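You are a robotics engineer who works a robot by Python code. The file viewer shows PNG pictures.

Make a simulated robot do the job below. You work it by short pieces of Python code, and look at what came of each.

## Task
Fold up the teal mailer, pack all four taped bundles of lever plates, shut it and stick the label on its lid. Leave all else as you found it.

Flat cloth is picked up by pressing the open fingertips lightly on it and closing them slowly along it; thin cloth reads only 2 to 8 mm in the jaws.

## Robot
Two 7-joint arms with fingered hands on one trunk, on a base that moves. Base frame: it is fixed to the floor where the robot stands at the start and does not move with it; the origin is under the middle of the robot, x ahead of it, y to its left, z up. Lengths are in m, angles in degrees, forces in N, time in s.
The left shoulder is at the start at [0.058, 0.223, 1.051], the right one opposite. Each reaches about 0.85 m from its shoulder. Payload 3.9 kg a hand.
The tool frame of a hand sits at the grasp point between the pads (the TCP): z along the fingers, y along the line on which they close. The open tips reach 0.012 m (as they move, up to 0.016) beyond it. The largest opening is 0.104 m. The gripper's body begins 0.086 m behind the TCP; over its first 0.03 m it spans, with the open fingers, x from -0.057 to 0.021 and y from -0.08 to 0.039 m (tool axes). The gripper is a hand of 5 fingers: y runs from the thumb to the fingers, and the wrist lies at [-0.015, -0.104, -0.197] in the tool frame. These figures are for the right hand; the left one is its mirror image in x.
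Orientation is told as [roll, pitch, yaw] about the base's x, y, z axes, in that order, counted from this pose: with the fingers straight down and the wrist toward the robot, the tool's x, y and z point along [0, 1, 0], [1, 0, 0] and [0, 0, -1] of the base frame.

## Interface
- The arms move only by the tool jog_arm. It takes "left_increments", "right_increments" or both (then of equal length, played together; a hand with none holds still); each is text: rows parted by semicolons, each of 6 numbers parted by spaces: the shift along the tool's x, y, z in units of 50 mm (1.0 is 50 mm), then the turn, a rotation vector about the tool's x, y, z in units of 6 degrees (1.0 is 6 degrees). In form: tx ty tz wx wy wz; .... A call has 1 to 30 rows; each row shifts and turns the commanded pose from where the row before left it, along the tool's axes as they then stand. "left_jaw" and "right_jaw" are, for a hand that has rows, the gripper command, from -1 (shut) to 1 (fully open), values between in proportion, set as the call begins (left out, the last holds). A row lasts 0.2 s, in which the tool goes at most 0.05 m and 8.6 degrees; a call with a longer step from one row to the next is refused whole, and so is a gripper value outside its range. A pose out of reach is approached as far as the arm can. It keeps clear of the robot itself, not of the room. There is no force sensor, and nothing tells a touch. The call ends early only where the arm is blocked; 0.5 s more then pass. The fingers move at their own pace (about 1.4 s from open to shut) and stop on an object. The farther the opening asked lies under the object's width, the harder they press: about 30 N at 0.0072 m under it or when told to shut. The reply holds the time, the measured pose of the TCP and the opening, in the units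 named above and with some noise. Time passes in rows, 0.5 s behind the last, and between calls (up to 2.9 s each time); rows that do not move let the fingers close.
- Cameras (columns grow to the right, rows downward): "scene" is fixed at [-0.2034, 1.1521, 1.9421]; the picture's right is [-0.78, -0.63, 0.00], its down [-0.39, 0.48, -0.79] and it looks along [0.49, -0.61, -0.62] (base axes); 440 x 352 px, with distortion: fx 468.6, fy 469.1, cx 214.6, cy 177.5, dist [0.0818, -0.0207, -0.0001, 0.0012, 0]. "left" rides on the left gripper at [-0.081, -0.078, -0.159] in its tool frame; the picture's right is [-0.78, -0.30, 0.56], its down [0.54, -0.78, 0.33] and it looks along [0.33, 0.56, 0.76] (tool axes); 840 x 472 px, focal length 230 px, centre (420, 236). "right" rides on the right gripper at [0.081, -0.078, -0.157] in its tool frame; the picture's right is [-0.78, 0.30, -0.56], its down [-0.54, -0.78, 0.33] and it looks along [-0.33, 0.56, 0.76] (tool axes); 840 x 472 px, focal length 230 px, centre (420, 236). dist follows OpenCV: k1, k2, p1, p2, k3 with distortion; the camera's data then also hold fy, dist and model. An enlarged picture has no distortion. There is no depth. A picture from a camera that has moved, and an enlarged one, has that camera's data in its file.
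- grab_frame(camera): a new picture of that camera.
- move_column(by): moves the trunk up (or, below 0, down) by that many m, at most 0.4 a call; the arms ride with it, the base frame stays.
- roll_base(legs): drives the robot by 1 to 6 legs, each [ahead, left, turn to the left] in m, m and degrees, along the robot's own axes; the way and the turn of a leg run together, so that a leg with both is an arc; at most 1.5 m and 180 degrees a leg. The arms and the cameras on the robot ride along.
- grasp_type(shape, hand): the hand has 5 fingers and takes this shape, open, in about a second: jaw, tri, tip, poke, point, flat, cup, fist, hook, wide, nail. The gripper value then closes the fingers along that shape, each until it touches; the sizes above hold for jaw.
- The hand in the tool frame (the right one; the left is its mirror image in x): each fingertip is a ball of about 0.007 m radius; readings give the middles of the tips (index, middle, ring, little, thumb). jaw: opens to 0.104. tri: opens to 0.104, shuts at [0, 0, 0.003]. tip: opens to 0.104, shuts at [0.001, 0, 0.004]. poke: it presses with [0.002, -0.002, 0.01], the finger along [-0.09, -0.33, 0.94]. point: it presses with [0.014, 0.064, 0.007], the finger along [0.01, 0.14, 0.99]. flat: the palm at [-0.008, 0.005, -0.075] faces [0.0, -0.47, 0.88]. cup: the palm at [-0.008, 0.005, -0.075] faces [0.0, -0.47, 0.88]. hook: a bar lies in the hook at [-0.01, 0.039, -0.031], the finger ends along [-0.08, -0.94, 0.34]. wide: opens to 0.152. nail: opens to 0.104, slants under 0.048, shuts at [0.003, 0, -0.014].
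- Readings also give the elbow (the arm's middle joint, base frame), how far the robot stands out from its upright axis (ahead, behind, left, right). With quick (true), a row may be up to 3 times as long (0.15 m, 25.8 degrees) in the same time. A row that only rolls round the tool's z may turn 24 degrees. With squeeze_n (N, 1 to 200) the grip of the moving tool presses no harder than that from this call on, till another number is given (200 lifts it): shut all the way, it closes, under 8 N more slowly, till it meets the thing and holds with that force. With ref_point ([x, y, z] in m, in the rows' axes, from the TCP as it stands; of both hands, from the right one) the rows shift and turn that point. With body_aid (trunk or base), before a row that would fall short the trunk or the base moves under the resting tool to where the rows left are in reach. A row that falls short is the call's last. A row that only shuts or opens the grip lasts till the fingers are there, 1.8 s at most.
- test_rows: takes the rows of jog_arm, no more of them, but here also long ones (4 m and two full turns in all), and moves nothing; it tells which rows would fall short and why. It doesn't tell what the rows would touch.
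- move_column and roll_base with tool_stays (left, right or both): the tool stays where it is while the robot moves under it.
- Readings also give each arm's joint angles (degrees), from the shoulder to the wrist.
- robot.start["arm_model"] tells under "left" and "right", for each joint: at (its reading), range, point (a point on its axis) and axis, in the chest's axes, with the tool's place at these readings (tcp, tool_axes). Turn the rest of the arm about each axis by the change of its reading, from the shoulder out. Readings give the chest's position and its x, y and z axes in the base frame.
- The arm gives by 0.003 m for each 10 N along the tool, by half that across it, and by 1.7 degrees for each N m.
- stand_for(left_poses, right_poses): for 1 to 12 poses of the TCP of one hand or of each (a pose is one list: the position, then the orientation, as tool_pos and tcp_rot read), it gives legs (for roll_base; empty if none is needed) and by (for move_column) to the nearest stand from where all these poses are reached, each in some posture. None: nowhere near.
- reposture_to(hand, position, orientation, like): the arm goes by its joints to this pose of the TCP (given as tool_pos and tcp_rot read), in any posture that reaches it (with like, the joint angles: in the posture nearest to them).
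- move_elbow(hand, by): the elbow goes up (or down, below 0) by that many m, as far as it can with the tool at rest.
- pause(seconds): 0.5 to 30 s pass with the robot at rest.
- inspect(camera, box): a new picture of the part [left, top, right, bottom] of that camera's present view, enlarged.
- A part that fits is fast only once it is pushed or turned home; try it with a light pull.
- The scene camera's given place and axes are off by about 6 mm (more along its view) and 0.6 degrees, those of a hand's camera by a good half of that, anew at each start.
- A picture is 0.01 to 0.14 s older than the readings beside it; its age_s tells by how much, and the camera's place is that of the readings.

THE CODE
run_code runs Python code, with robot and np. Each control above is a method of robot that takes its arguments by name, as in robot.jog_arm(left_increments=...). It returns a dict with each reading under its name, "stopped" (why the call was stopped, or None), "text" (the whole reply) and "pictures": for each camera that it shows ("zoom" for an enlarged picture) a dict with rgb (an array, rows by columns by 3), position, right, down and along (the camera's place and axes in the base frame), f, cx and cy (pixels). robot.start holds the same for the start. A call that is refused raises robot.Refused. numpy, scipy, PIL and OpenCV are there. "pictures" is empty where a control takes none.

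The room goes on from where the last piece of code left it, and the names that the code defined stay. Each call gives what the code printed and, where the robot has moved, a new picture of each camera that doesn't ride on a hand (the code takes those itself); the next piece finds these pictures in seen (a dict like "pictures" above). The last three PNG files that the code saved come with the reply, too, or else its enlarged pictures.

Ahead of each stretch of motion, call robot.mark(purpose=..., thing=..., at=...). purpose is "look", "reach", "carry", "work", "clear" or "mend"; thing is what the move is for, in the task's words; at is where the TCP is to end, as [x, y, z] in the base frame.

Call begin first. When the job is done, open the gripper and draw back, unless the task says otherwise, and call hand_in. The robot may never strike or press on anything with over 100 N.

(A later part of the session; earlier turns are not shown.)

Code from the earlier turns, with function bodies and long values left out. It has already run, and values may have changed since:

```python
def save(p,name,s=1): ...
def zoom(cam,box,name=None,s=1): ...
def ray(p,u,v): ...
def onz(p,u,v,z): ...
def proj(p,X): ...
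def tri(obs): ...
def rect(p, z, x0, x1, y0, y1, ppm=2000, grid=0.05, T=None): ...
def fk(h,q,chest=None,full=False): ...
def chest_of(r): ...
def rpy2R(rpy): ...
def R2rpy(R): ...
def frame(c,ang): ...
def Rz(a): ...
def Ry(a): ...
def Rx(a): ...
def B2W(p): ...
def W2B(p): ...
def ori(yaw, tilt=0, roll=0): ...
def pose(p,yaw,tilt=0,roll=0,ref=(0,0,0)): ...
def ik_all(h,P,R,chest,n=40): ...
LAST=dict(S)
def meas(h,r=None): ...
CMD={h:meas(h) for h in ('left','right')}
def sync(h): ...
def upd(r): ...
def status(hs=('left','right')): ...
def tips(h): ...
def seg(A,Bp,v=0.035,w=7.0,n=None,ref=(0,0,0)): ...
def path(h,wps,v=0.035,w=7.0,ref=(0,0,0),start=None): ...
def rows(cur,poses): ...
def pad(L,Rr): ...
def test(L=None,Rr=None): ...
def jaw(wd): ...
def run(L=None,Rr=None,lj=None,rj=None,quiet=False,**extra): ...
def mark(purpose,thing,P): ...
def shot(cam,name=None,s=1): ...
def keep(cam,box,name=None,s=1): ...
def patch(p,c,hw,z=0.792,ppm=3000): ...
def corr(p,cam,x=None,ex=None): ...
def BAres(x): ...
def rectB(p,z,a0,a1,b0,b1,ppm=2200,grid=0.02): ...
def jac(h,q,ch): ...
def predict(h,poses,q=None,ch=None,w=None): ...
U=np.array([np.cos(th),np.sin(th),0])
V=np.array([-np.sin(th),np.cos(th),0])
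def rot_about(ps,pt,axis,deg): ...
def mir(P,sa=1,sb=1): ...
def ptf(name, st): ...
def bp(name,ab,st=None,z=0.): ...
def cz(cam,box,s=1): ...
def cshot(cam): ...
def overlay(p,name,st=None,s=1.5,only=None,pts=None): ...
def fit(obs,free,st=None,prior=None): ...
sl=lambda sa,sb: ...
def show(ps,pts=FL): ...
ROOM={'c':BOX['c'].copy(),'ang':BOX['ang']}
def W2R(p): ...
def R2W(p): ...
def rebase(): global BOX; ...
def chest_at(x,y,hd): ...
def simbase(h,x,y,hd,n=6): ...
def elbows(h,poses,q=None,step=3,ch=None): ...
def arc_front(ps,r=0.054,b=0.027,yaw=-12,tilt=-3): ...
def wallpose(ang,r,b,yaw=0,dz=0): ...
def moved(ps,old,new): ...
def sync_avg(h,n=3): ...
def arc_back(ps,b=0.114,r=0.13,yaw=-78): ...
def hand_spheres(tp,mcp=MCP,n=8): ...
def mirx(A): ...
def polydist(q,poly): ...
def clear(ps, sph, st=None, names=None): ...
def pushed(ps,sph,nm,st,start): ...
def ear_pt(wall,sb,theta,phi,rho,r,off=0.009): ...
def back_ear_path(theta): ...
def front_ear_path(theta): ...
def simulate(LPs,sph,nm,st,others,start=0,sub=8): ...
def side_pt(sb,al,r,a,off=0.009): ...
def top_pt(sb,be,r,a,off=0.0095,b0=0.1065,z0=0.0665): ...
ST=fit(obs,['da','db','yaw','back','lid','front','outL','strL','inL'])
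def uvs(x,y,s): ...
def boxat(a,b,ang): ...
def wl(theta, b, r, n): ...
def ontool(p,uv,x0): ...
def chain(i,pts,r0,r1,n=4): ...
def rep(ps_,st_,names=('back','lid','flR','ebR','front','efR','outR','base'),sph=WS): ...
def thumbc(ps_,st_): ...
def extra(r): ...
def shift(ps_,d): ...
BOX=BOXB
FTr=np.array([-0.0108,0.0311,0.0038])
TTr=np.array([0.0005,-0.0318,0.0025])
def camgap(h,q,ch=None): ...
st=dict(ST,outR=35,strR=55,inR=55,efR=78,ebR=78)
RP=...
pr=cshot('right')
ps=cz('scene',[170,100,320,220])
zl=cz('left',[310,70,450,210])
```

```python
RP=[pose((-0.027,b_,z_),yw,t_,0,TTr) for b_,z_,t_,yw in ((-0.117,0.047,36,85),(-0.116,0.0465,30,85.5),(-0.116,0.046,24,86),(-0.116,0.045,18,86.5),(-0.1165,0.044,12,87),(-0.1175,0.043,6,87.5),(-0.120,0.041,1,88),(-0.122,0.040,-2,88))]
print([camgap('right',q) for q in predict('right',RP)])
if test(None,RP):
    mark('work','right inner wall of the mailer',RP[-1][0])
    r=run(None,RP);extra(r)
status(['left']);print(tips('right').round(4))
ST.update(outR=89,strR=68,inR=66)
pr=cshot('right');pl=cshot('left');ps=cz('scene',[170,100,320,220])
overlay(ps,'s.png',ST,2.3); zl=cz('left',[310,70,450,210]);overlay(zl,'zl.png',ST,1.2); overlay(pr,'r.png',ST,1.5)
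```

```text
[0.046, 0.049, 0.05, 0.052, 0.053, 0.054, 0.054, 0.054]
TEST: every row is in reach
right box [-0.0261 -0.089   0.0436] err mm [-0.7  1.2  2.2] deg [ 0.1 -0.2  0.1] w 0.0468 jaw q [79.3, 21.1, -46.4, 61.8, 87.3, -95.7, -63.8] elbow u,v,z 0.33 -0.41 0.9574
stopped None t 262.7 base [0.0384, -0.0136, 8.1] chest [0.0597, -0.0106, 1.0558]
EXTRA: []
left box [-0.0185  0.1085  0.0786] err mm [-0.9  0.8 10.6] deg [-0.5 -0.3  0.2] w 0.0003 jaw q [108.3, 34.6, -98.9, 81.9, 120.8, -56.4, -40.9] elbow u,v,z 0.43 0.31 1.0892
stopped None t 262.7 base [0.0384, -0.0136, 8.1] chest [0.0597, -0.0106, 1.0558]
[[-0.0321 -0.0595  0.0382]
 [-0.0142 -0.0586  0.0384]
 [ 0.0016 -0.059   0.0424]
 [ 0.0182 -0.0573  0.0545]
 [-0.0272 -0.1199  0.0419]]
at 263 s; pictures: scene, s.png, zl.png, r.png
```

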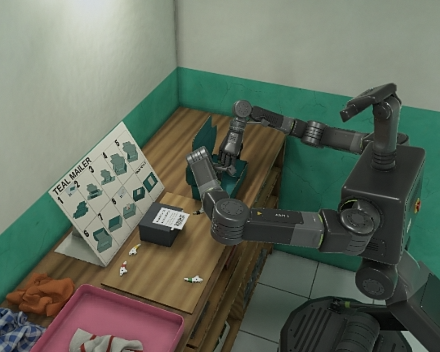

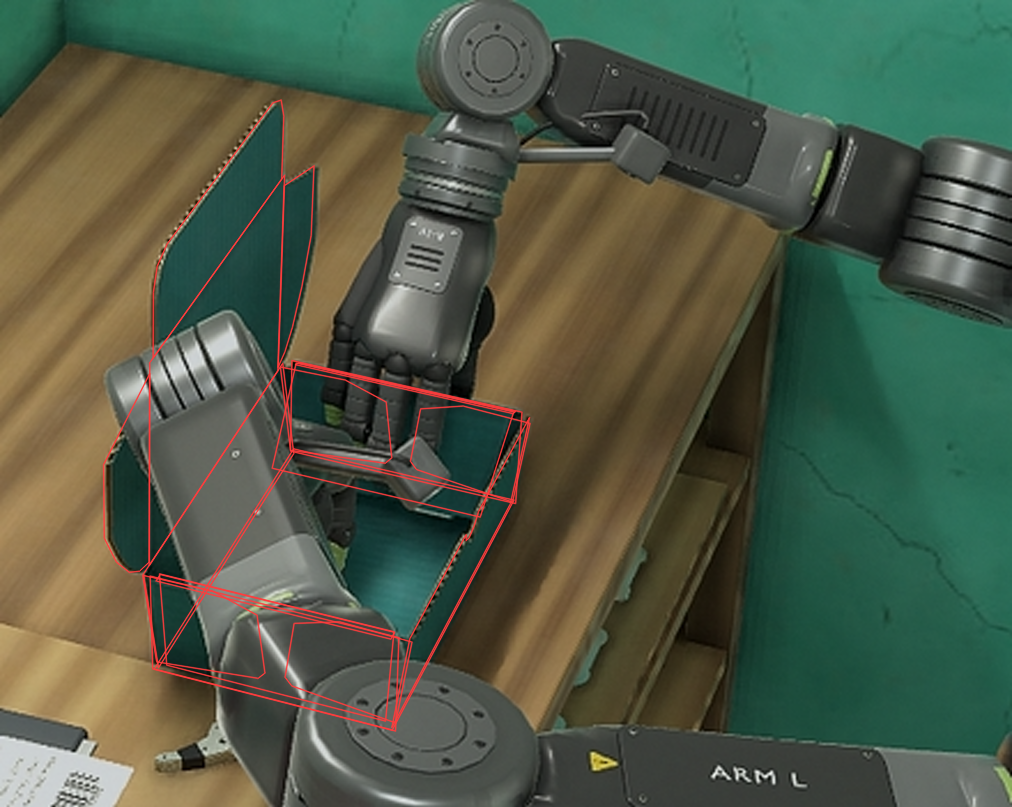

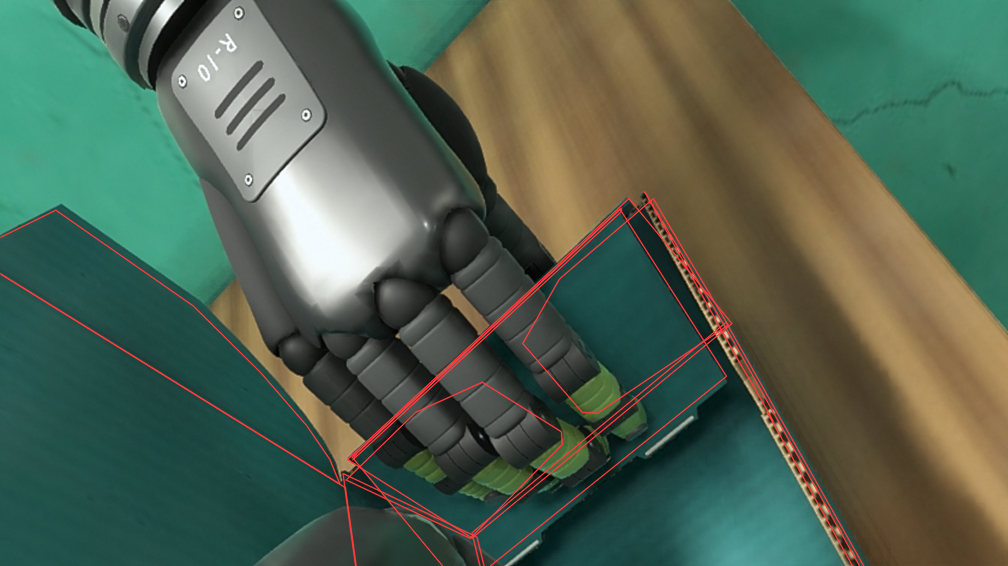

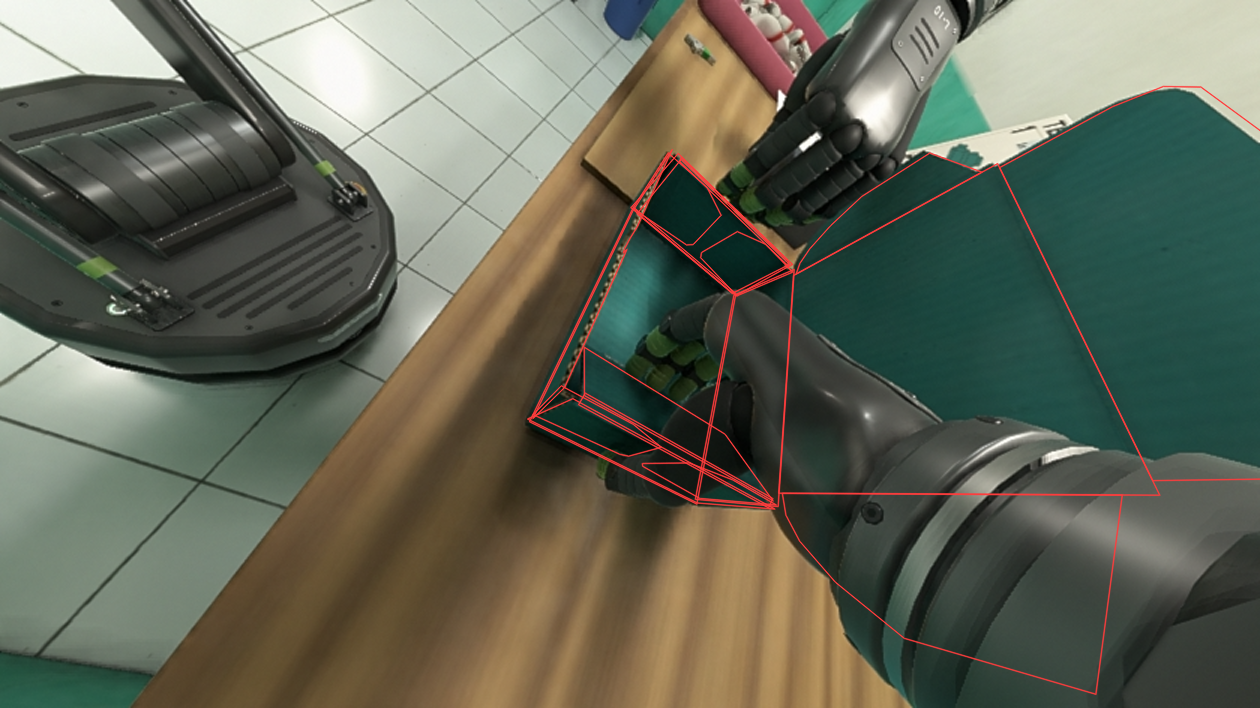

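```python
RP=[pose((-0.0255,b_,z_),89,t_) for b_,z_,t_ in ((-0.096,0.041,-2),(-0.101,0.040,-2),(-0.105,0.039,-2),(-0.107,0.038,-2),(-0.108,0.038,-2),(-0.109,0.038,-1),(-0.1095,0.038,1),(-0.110,0.038,3.5),(-0.110,0.0385,6),(-0.110,0.0385,8.5),(-0.110,0.039,11),(-0.110,0.039,12),(-0.110,0.039,12),(-0.110,0.039,12))]
mark('work','right inner wall of the mailer',RP[-1][0])
r=run(None,RP,rj=-1,squeeze_n=25);extra(r)
status(['left']);print(tips('right').round(4),LAST['right_fingertips'])
ST.update(outR=90,strR=90,inR=90)
zl=cz('left',[340,120,450,200]);save(zl,'zl.png',1.2)
zr=cz('right',[330,210,430,310]);save(zr,'zr.png',1.2)
```

```text
right box [-0.0274 -0.1133  0.0405] err mm [-1.9 -3.3  1.5] deg [-0.2 -0.4 -0.1] w 0.023 jaw q [75.5, 23.5, -38.9, 55.6, 95.6, -96.2, -73.6] elbow u,v,z 0.31 -0.42 0.9386
stopped None t 265.6 base [0.0384, -0.0138, 8.0] chest [0.0604, -0.0128, 1.0575]
EXTRA: []
left box [-0.0185  0.1084  0.0784] err mm [-0.9  0.7 10.4] deg [-0.3 -0.3  0.2] w 0.0003 jaw q [108.3, 34.7, -98.9, 82.0, 120.8, -56.5, -40.8] elbow u,v,z 0.43 0.31 1.0892
stopped None t 265.6 base [0.0384, -0.0138, 8.0] chest [0.0604, -0.0128, 1.0575]
[[-0.0331 -0.0895  0.0427]
 [-0.0165 -0.0884  0.0421]
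 [ 0.0014 -0.0892  0.0458]
 [ 0.0152 -0.0906  0.0581]
 [-0.0276 -0.1151  0.0396]] [[0.0061, 0.0236, 0.0026], [-0.0105, 0.0249, 0.0036], [-0.0284, 0.0252, 0.0], [-0.0423, 0.0265, -0.0121], [0.0001, -0.002, 0.0005]]
at 266 s; pictures: scene, zl.png, zr.png
```

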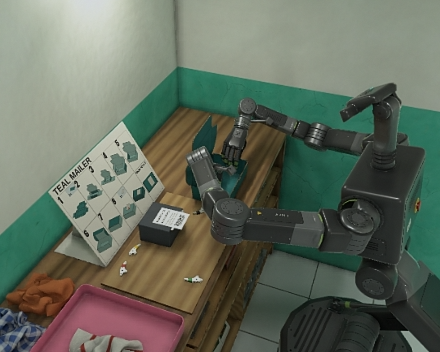

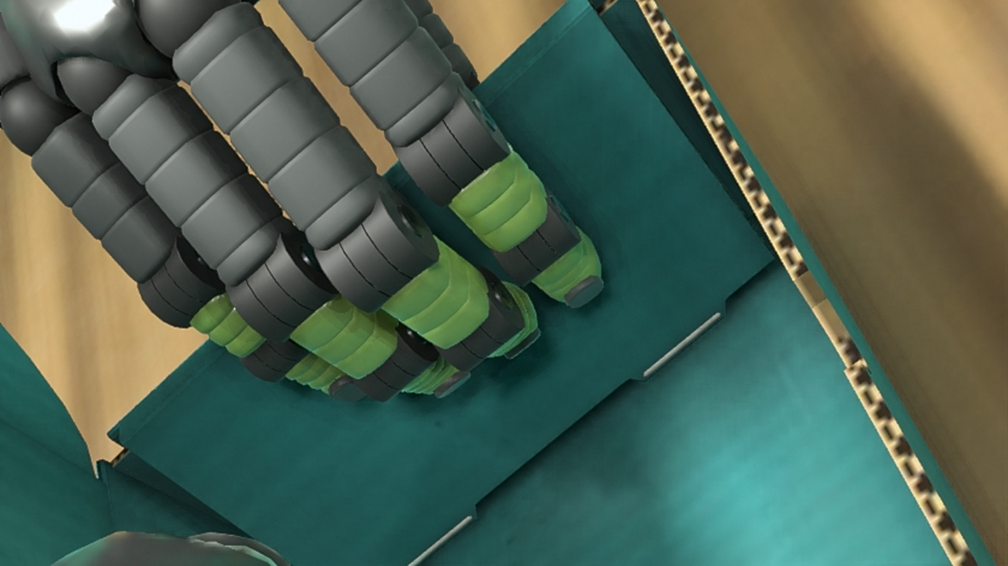

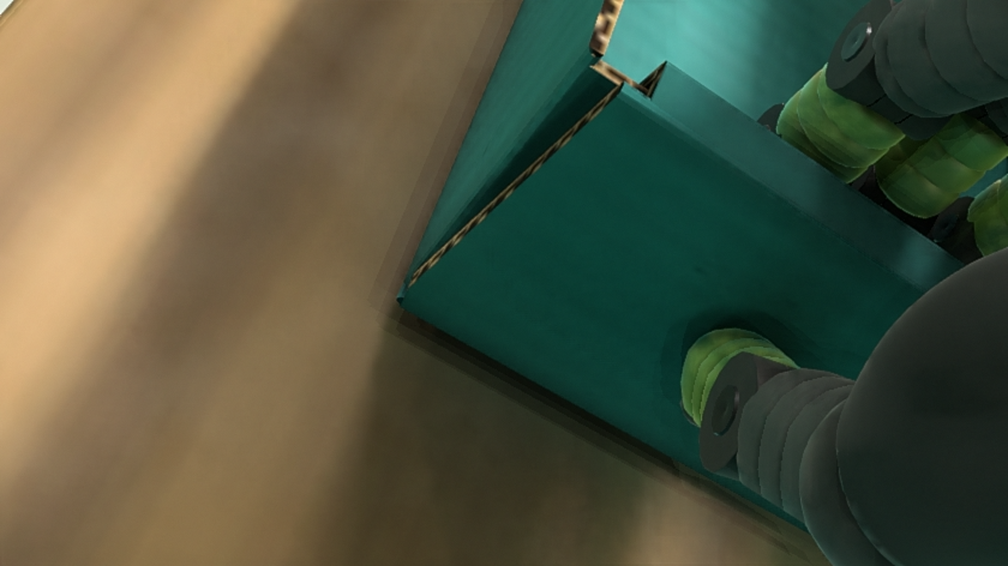

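```python
RP=[pose((-0.0255,-0.113,0.0385),89,14)]*5
mark('work','right inner wall of the mailer',RP[-1][0])
r=run(None,RP,rj=-1,squeeze_n=25);extra(r)
print(tips('right').round(4),LAST['right_fingertips'])
zl=cz('left',[340,120,450,200]);save(zl,'zl.png',1.2)
zr=cz('right',[330,210,430,310]);save(zr,'zr.png',1.2)
```

```text
right box [-0.027  -0.1163  0.0401] err mm [-1.5 -3.3  1.6] deg [-0.  -0.2  0.1] w 0.0158 jaw q [75.3, 23.3, -38.0, 53.7, 96.9, -96.6, -75.3] elbow u,v,z 0.31 -0.42 0.9379
stopped None t 267.6 base [0.0384, -0.0136, 8.1] chest [0.0603, -0.0125, 1.0575]
EXTRA: []
[[-0.0333 -0.0959  0.0419]
 [-0.0156 -0.0952  0.0418]
 [-0.0002 -0.0954  0.0465]
 [ 0.0142 -0.095   0.0581]
 [-0.0275 -0.115   0.0401]] [[0.0066, 0.0201, 0.0031], [-0.0111, 0.021, 0.0035], [-0.0266, 0.0222, -0.001], [-0.041, 0.0255, -0.012], [0.0005, 0.0012, 0.0003]]
at 268 s; pictures: scene, zl.png, zr.png
```

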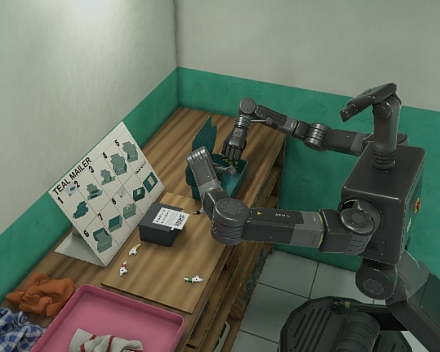

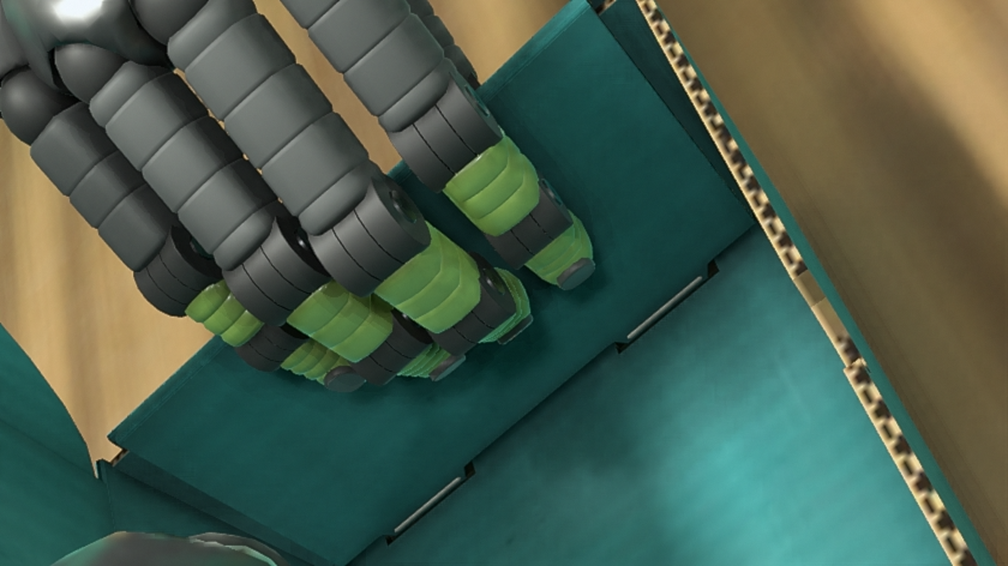

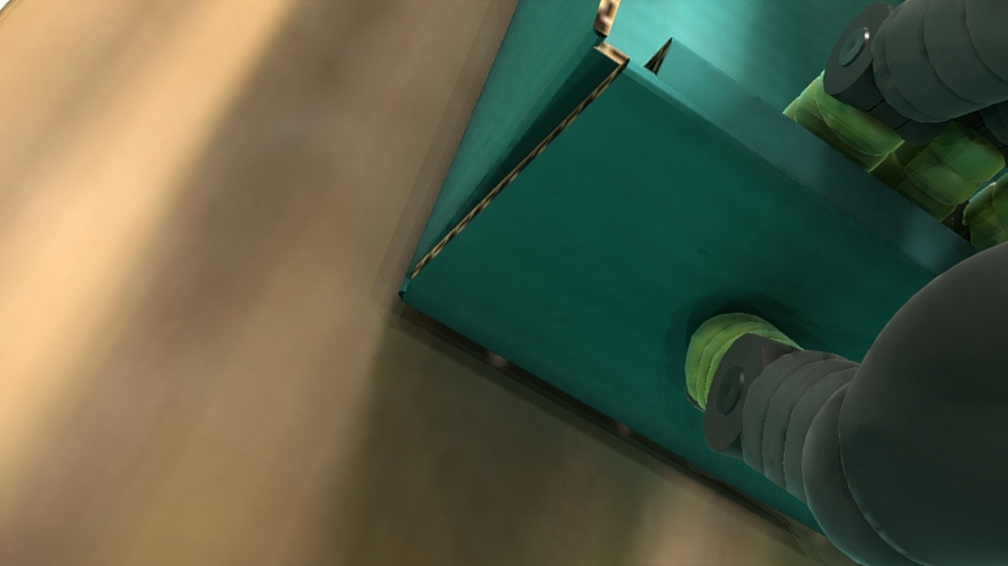

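```python
PC=np.array([0,0.011,0.002])
pc=W2B(CMD['right'][0]+CMD['right'][1]@PC)+[0,-0.0015,0];print(pc)
RP=[pose(pc+[0,0,-d_],89,t_,0,PC) for t_,d_ in ((9,0.001),(4,0.002),(-1,0.003),(-6,0.005),(-7,0.008),(-7,0.011),(-7,0.014),(-7,0.014))]
mark('work','right inner wall of the mailer',RP[-1][0])
r=run(None,RP);extra(r);status(['left'])
print(tips('right').round(4),LAST['right_fingertips'])
zl=cz('left',[340,120,450,200]);save(zl,'zl.png',1.2)
zl2=cz('left',[385,152,425,178]);save(zl2,'zl2.png',1.2)
zr=cz('right',[330,210,430,310]);save(zr,'zr.png',1.2)
```

```text
[-0.0253 -0.1033  0.0392]
right box [-0.0265 -0.1155  0.0386] err mm [-1.  -1.5 10.1] deg [ 0.2 -0.3  0.3] w 0.0136 jaw q [80.3, 21.5, -47.4, 59.9, 84.2, -98.0, -66.9] elbow u,v,z 0.33 -0.41 0.96
stopped None t 269.3 base [0.0384, -0.0137, 8.0] chest [0.0584, -0.0112, 1.0559]
EXTRA: []
left box [-0.0185  0.1084  0.0785] err mm [-0.9  0.7 10.5] deg [-0.5 -0.6  0.3] w 0.0003 jaw q [108.1, 34.5, -98.9, 81.6, 120.8, -56.4, -41.1] elbow u,v,z 0.43 0.31 1.0885
stopped None t 269.3 base [0.0384, -0.0137, 8.0] chest [0.0584, -0.0112, 1.0559]
[[-0.033  -0.0971  0.0336]
 [-0.0151 -0.0962  0.0332]
 [-0.0001 -0.0959  0.0377]
 [ 0.0152 -0.0965  0.0487]
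 [-0.0281 -0.1157  0.0367]] [[0.0068, 0.0188, 0.0028], [-0.0111, 0.0199, 0.0031], [-0.0261, 0.0199, -0.0013], [-0.0415, 0.0182, -0.0121], [0.0016, 0.0, 0.0019]]
at 269 s; pictures: scene, zl.png, zl2.png, zr.png
```

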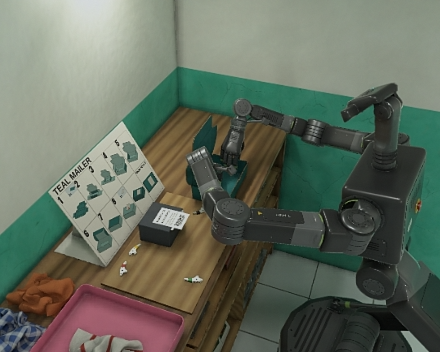

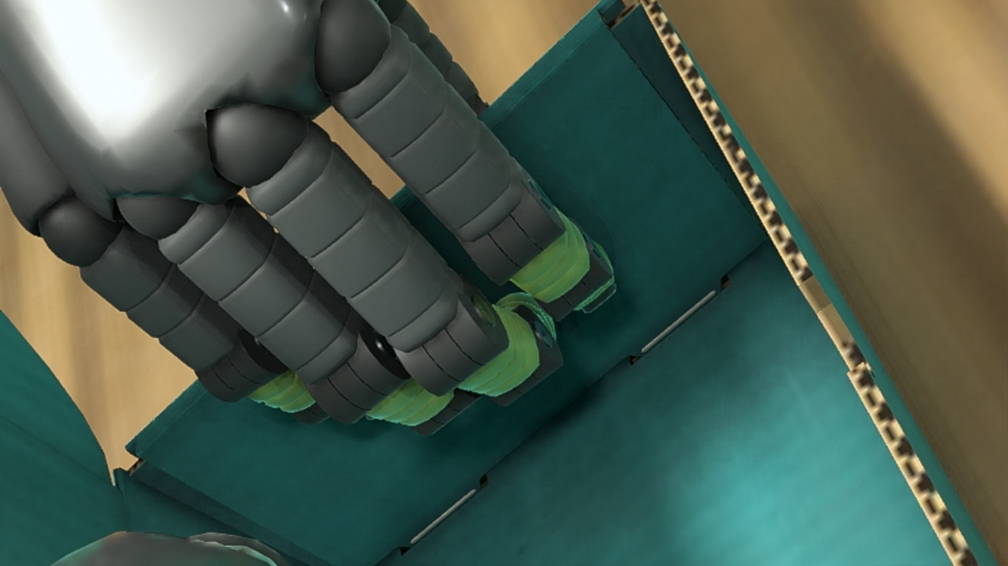

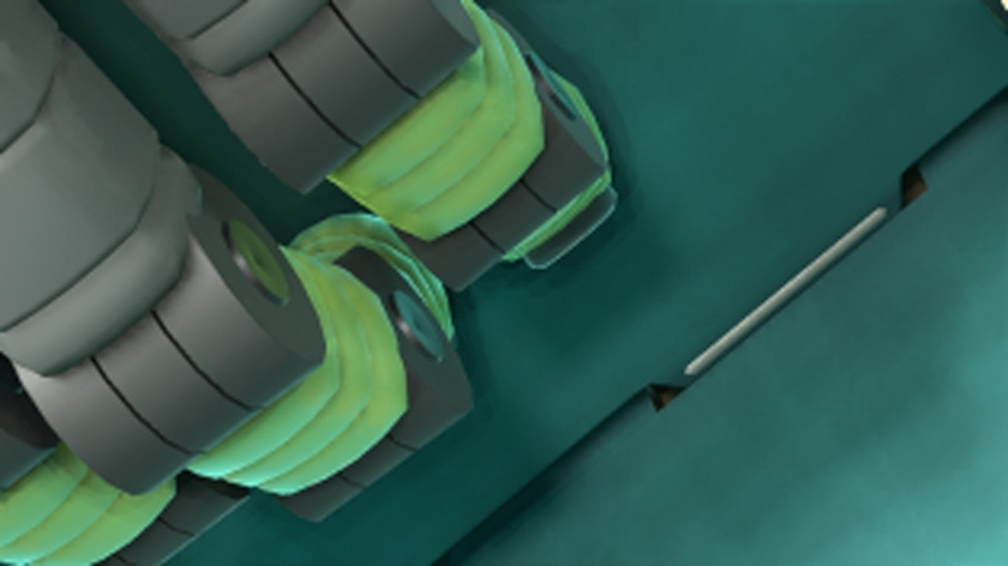

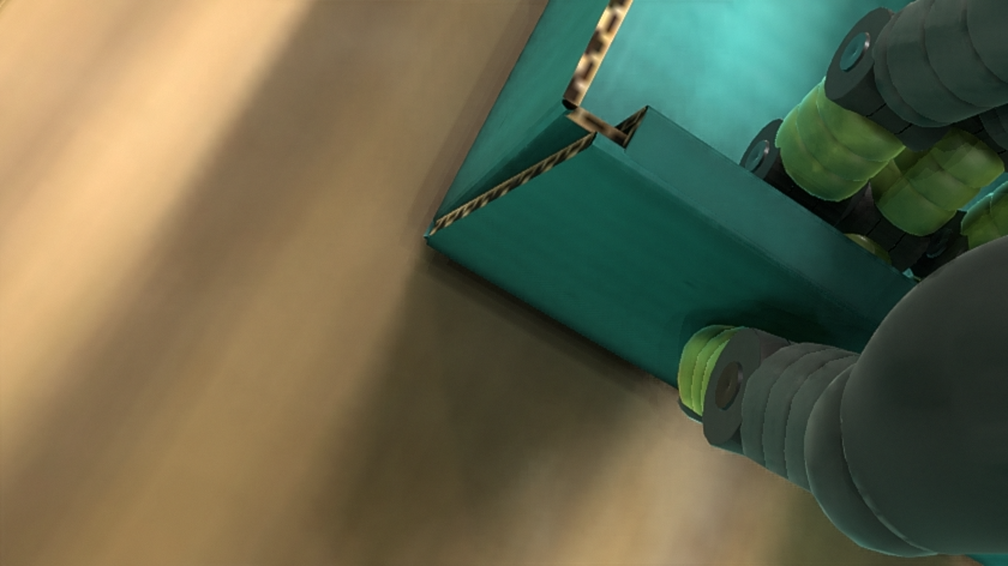

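```python
pr=cshot('right')
uv=proj(pr,B2W([[-0.0368,0.1018,0.0025],[0.0368,0.1018,0.0025]]));print(uv)
zr=cz('right',[int(uv[:,0].min()-25),int(uv[:,1].min()-20),int(uv[:,0].max()+25),int(uv[:,1].max()+20)]);save(zr,'zr.png',1.2)
zs=cz('scene',[110,185,230,295]);save(zs,'zs.png',2.3)
pl=cshot('left');save(pl,'l.png',1.3)
```

```text
[[456.1251 134.8902]
 [491.3593 167.8184]]
at 269 s; pictures: zr.png, zs.png, l.png
```

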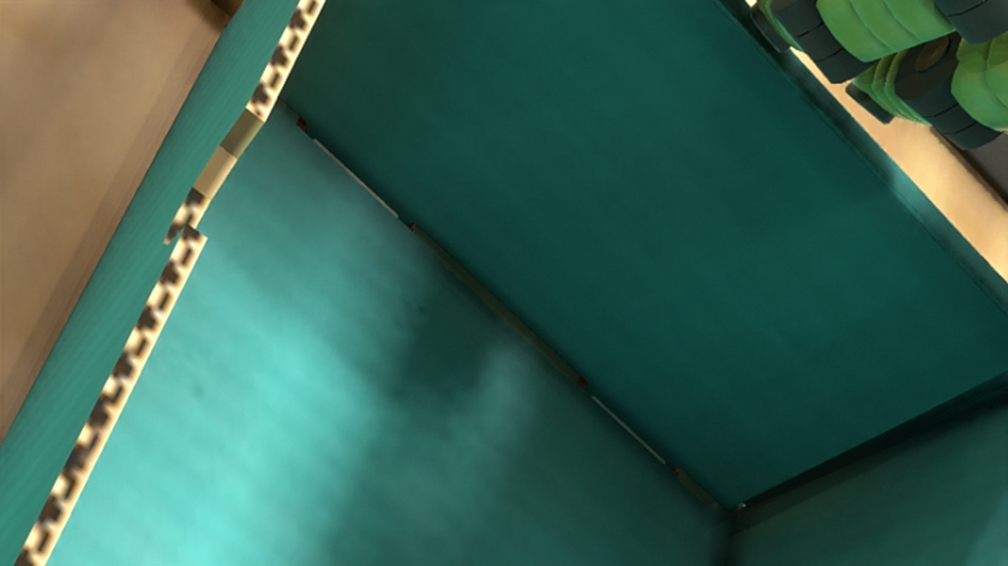

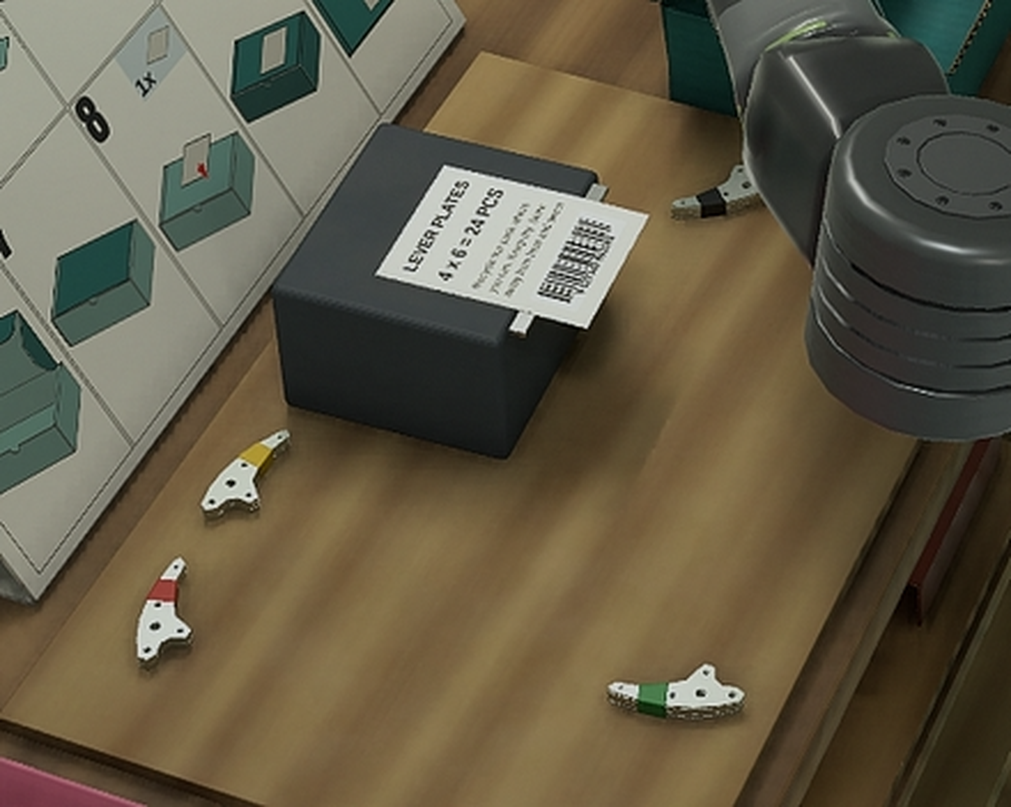

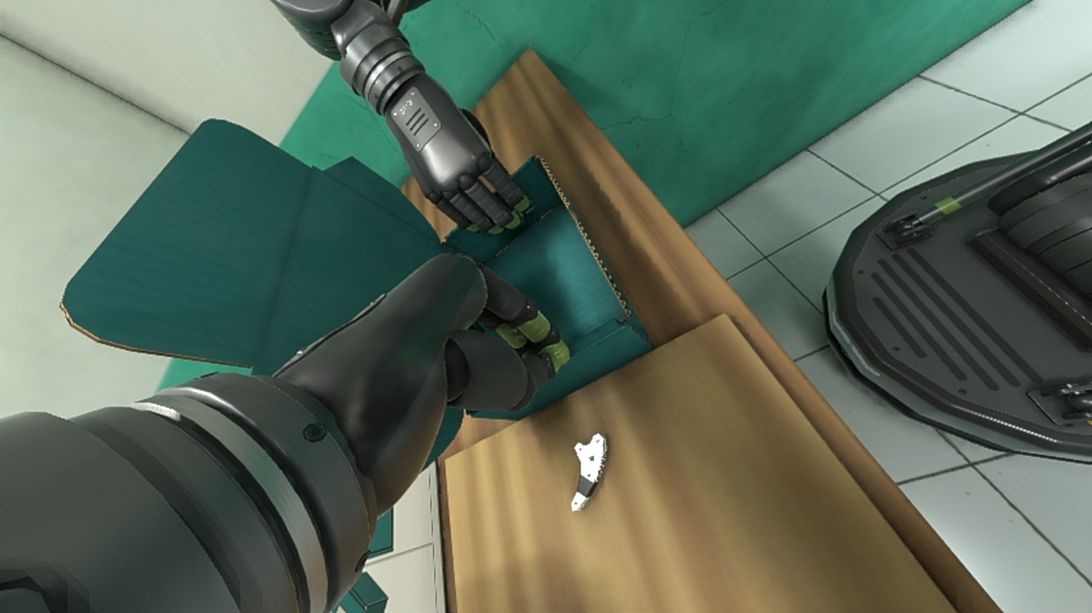

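```python
import inspect as _i
z=cz('scene',[170,100,320,220]); save(z,'a.png',2.3)
l=cshot('left'); save(l,'b.png',1.5)
r=cshot('right'); save(r,'c.png',1.5)
print(ST); print(BOX); print(ROOM)
```

```text
{'front': 82.8196319611345, 'back': 83.47043961399403, 'lid': 8, 'tuck': 0.0, 'ebL': 90, 'efL': 90, 'flL': -1.829375696574, 'outL': 90, 'strL': 90, 'inL': 90, 'ebR': 90, 'efR': 90, 'flR': -2.2982116954518754, 'outR': 90, 'strR': 90, 'inR': 90, 'da': 0.0, 'db': 0.0, 'dz': 0, 'yaw': 0.0, 'pitch': 0, 'roll': 0}
{'c': array([0.6407, 0.0476, 0.8   ]), 'ang': 18.205512236357645}
{'c': array([ 0.7013, -0.1093,  0.8   ]), 'ang': 17.7}
at 269 s; pictures: a.png, b.png, c.png
```

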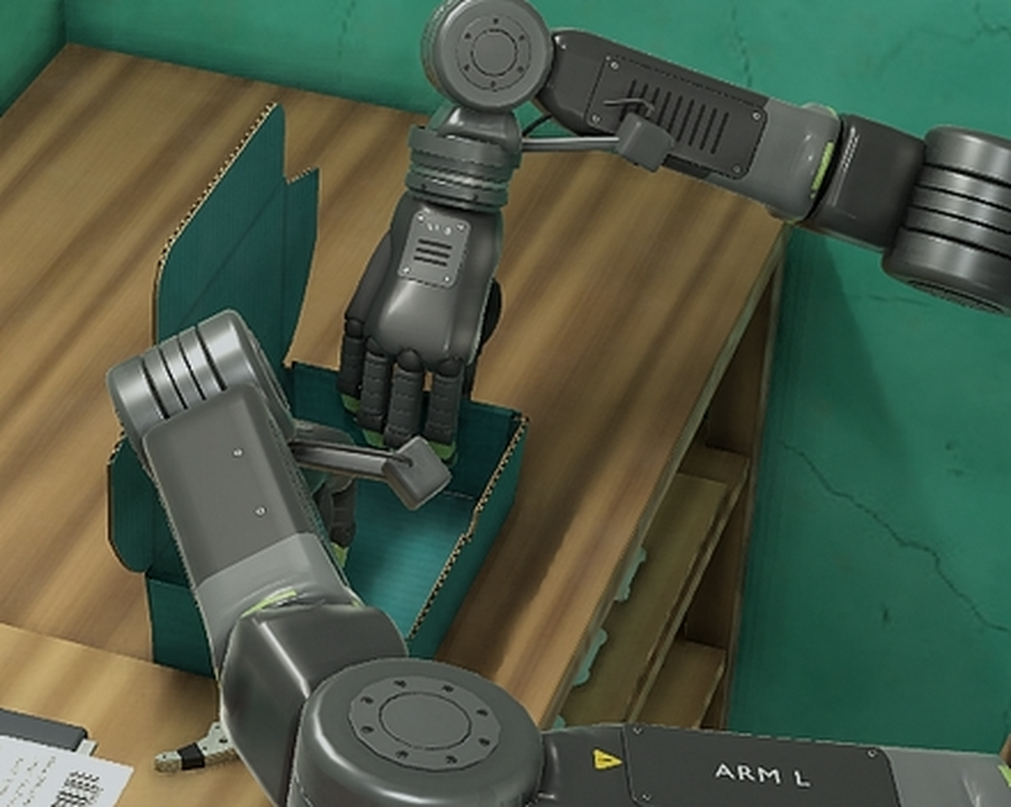

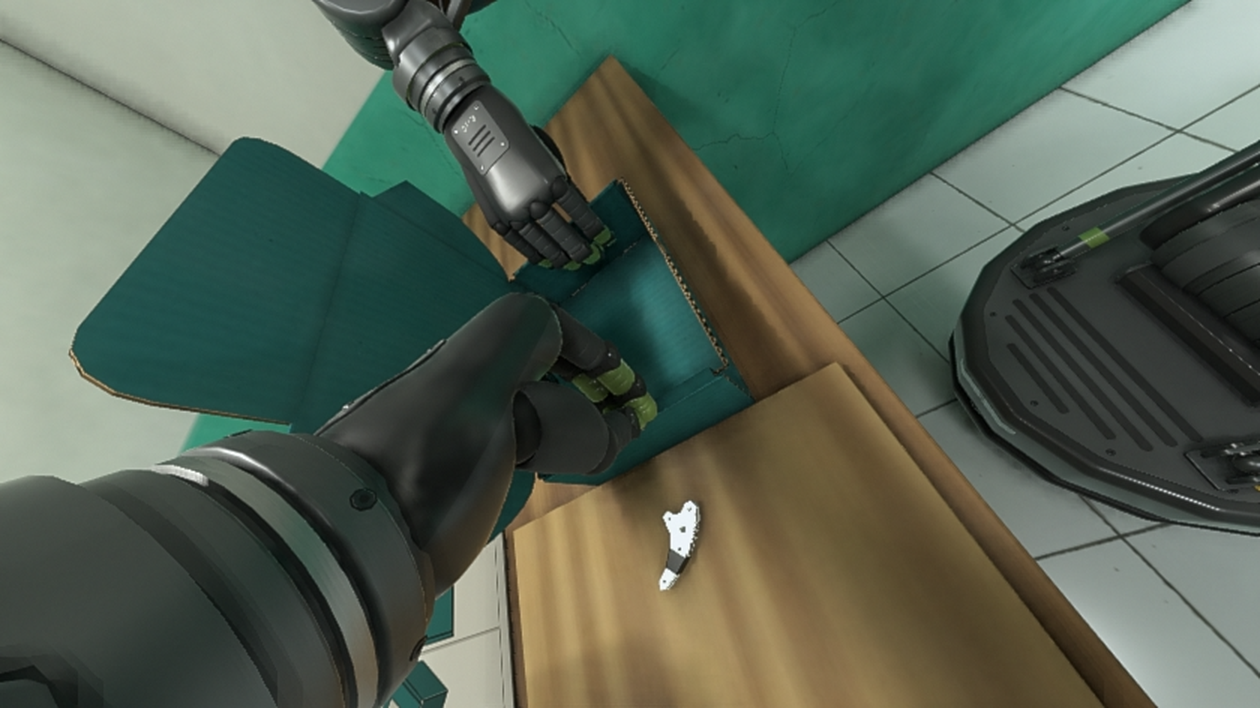

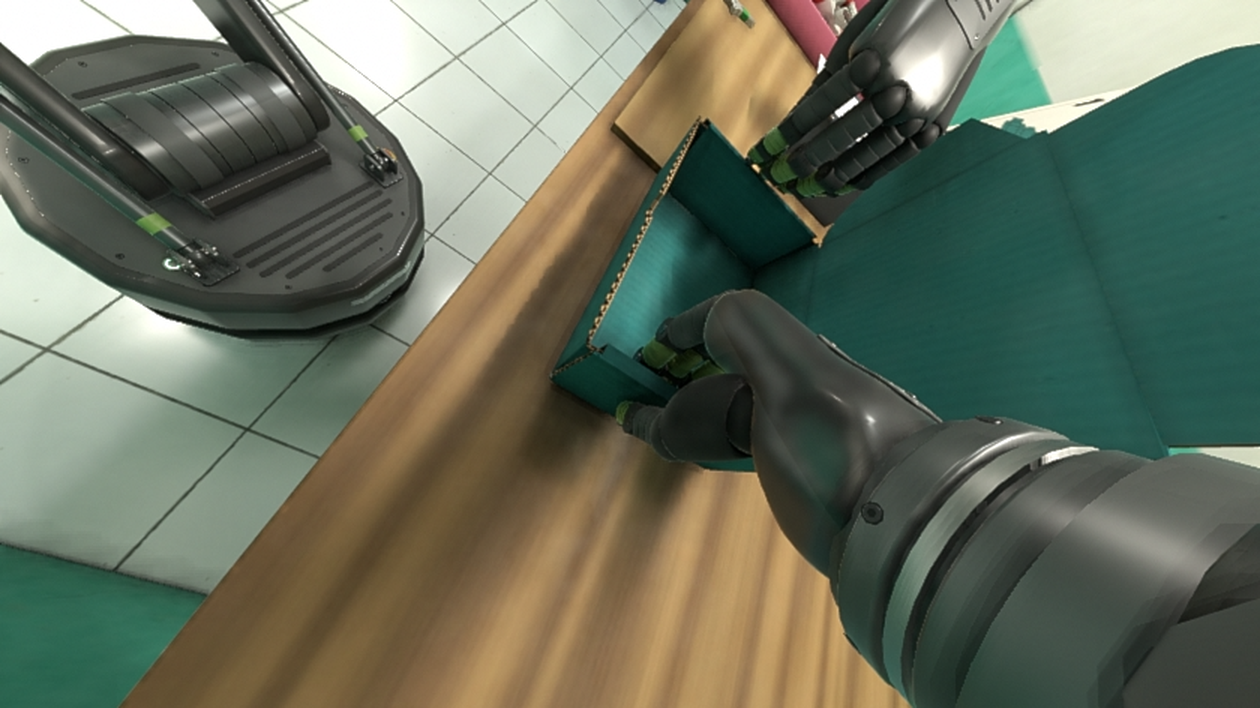

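```python
status()
print(tips('right').round(4)); print(tips('left').round(4))
z1=cz('left',[360,110,500,220]); save(z1,'a.png',1.3)
z2=cz('right',[420,70,560,210]); save(z2,'b.png',1.3)
z3=cz('left',[390,310,510,410]); save(z3,'c.png',1.3)
print(z1['rgb'].shape,z2['rgb'].shape,z3['rgb'].shape)
```

```text
left box [-0.0185  0.1084  0.0785] err mm [-0.9  0.7 10.5] deg [-0.5 -0.6  0.3] w 0.0003 jaw q [108.1, 34.5, -98.9, 81.6, 120.8, -56.4, -41.1] elbow u,v,z 0.43 0.31 1.0885
right box [-0.0265 -0.1155  0.0386] err mm [-1.  -1.5 10.1] deg [ 0.2 -0.3  0.3] w 0.0136 jaw q [80.3, 21.5, -47.4, 59.9, 84.2, -98.0, -66.9] elbow u,v,z 0.33 -0.41 0.96
stopped None t 269.3 base [0.0384, -0.0137, 8.0] chest [0.0584, -0.0112, 1.0559]
[[-0.033  -0.0971  0.0336]
 [-0.0151 -0.0962  0.0332]
 [-0.0001 -0.0959  0.0377]
 [ 0.0152 -0.0965  0.0487]
 [-0.0281 -0.1157  0.0367]]
[[-0.0251  0.106   0.0752]
 [-0.0091  0.1053  0.0745]
 [ 0.0092  0.1044  0.0781]
 [ 0.025   0.1025  0.0906]
 [-0.017   0.1071  0.0783]]
(472, 840, 3) (472, 840, 3) (472, 840, 3)
at 269 s; pictures: a.png, b.png, c.png
```

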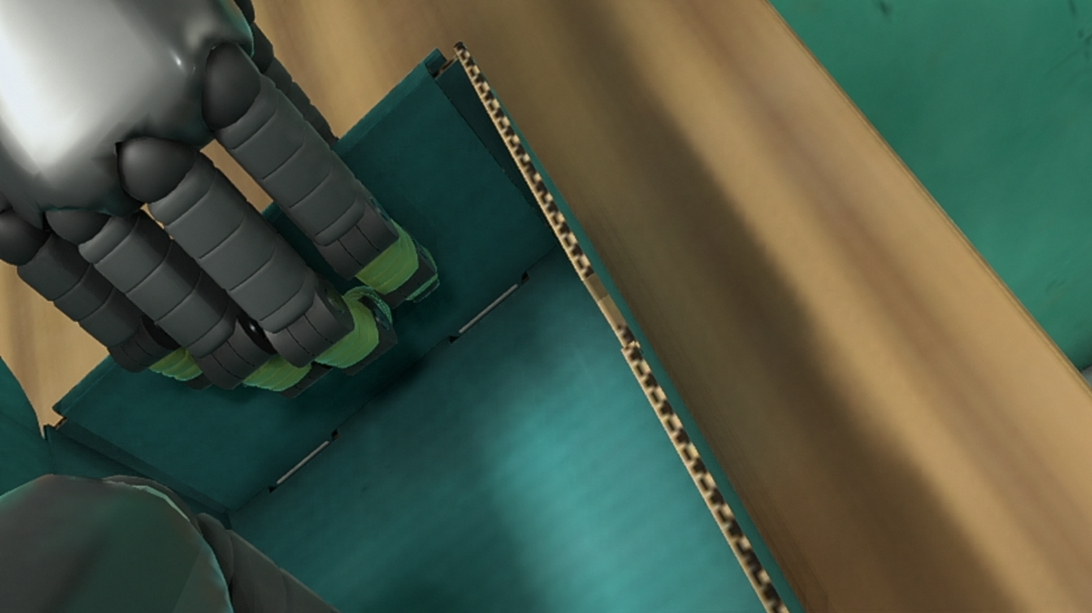

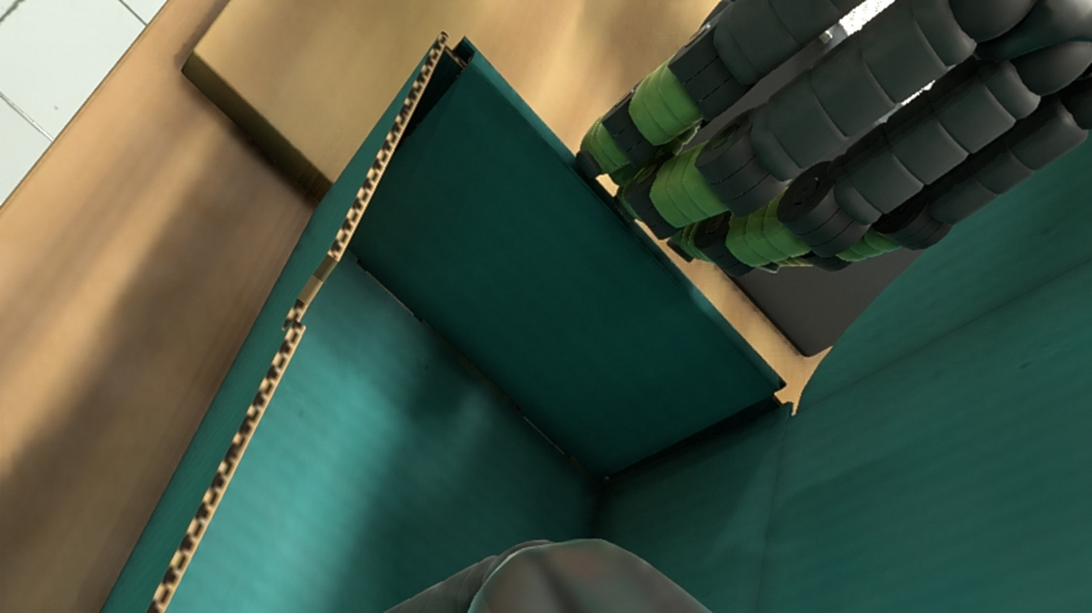

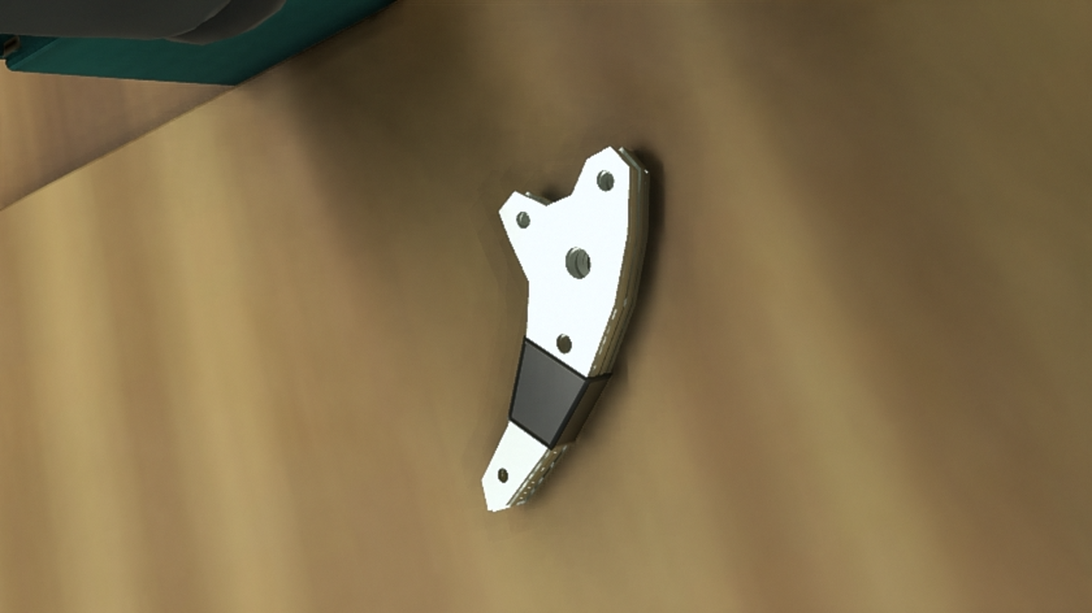

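```python
zb=z3
s0=cshot('scene'); save(s0,'a.png',2.5)
zs2=cz('scene',[110,185,230,295]); save(zs2,'b.png',2.3)
zk=cz('scene',[175,195,215,227]); save(zk,'c.png',2.3)
print(zs2['rgb'].shape, zk['rgb'].shape)
```

```text
(351, 440, 3) (351, 440, 3)
at 269 s; pictures: a.png, b.png, c.png
```

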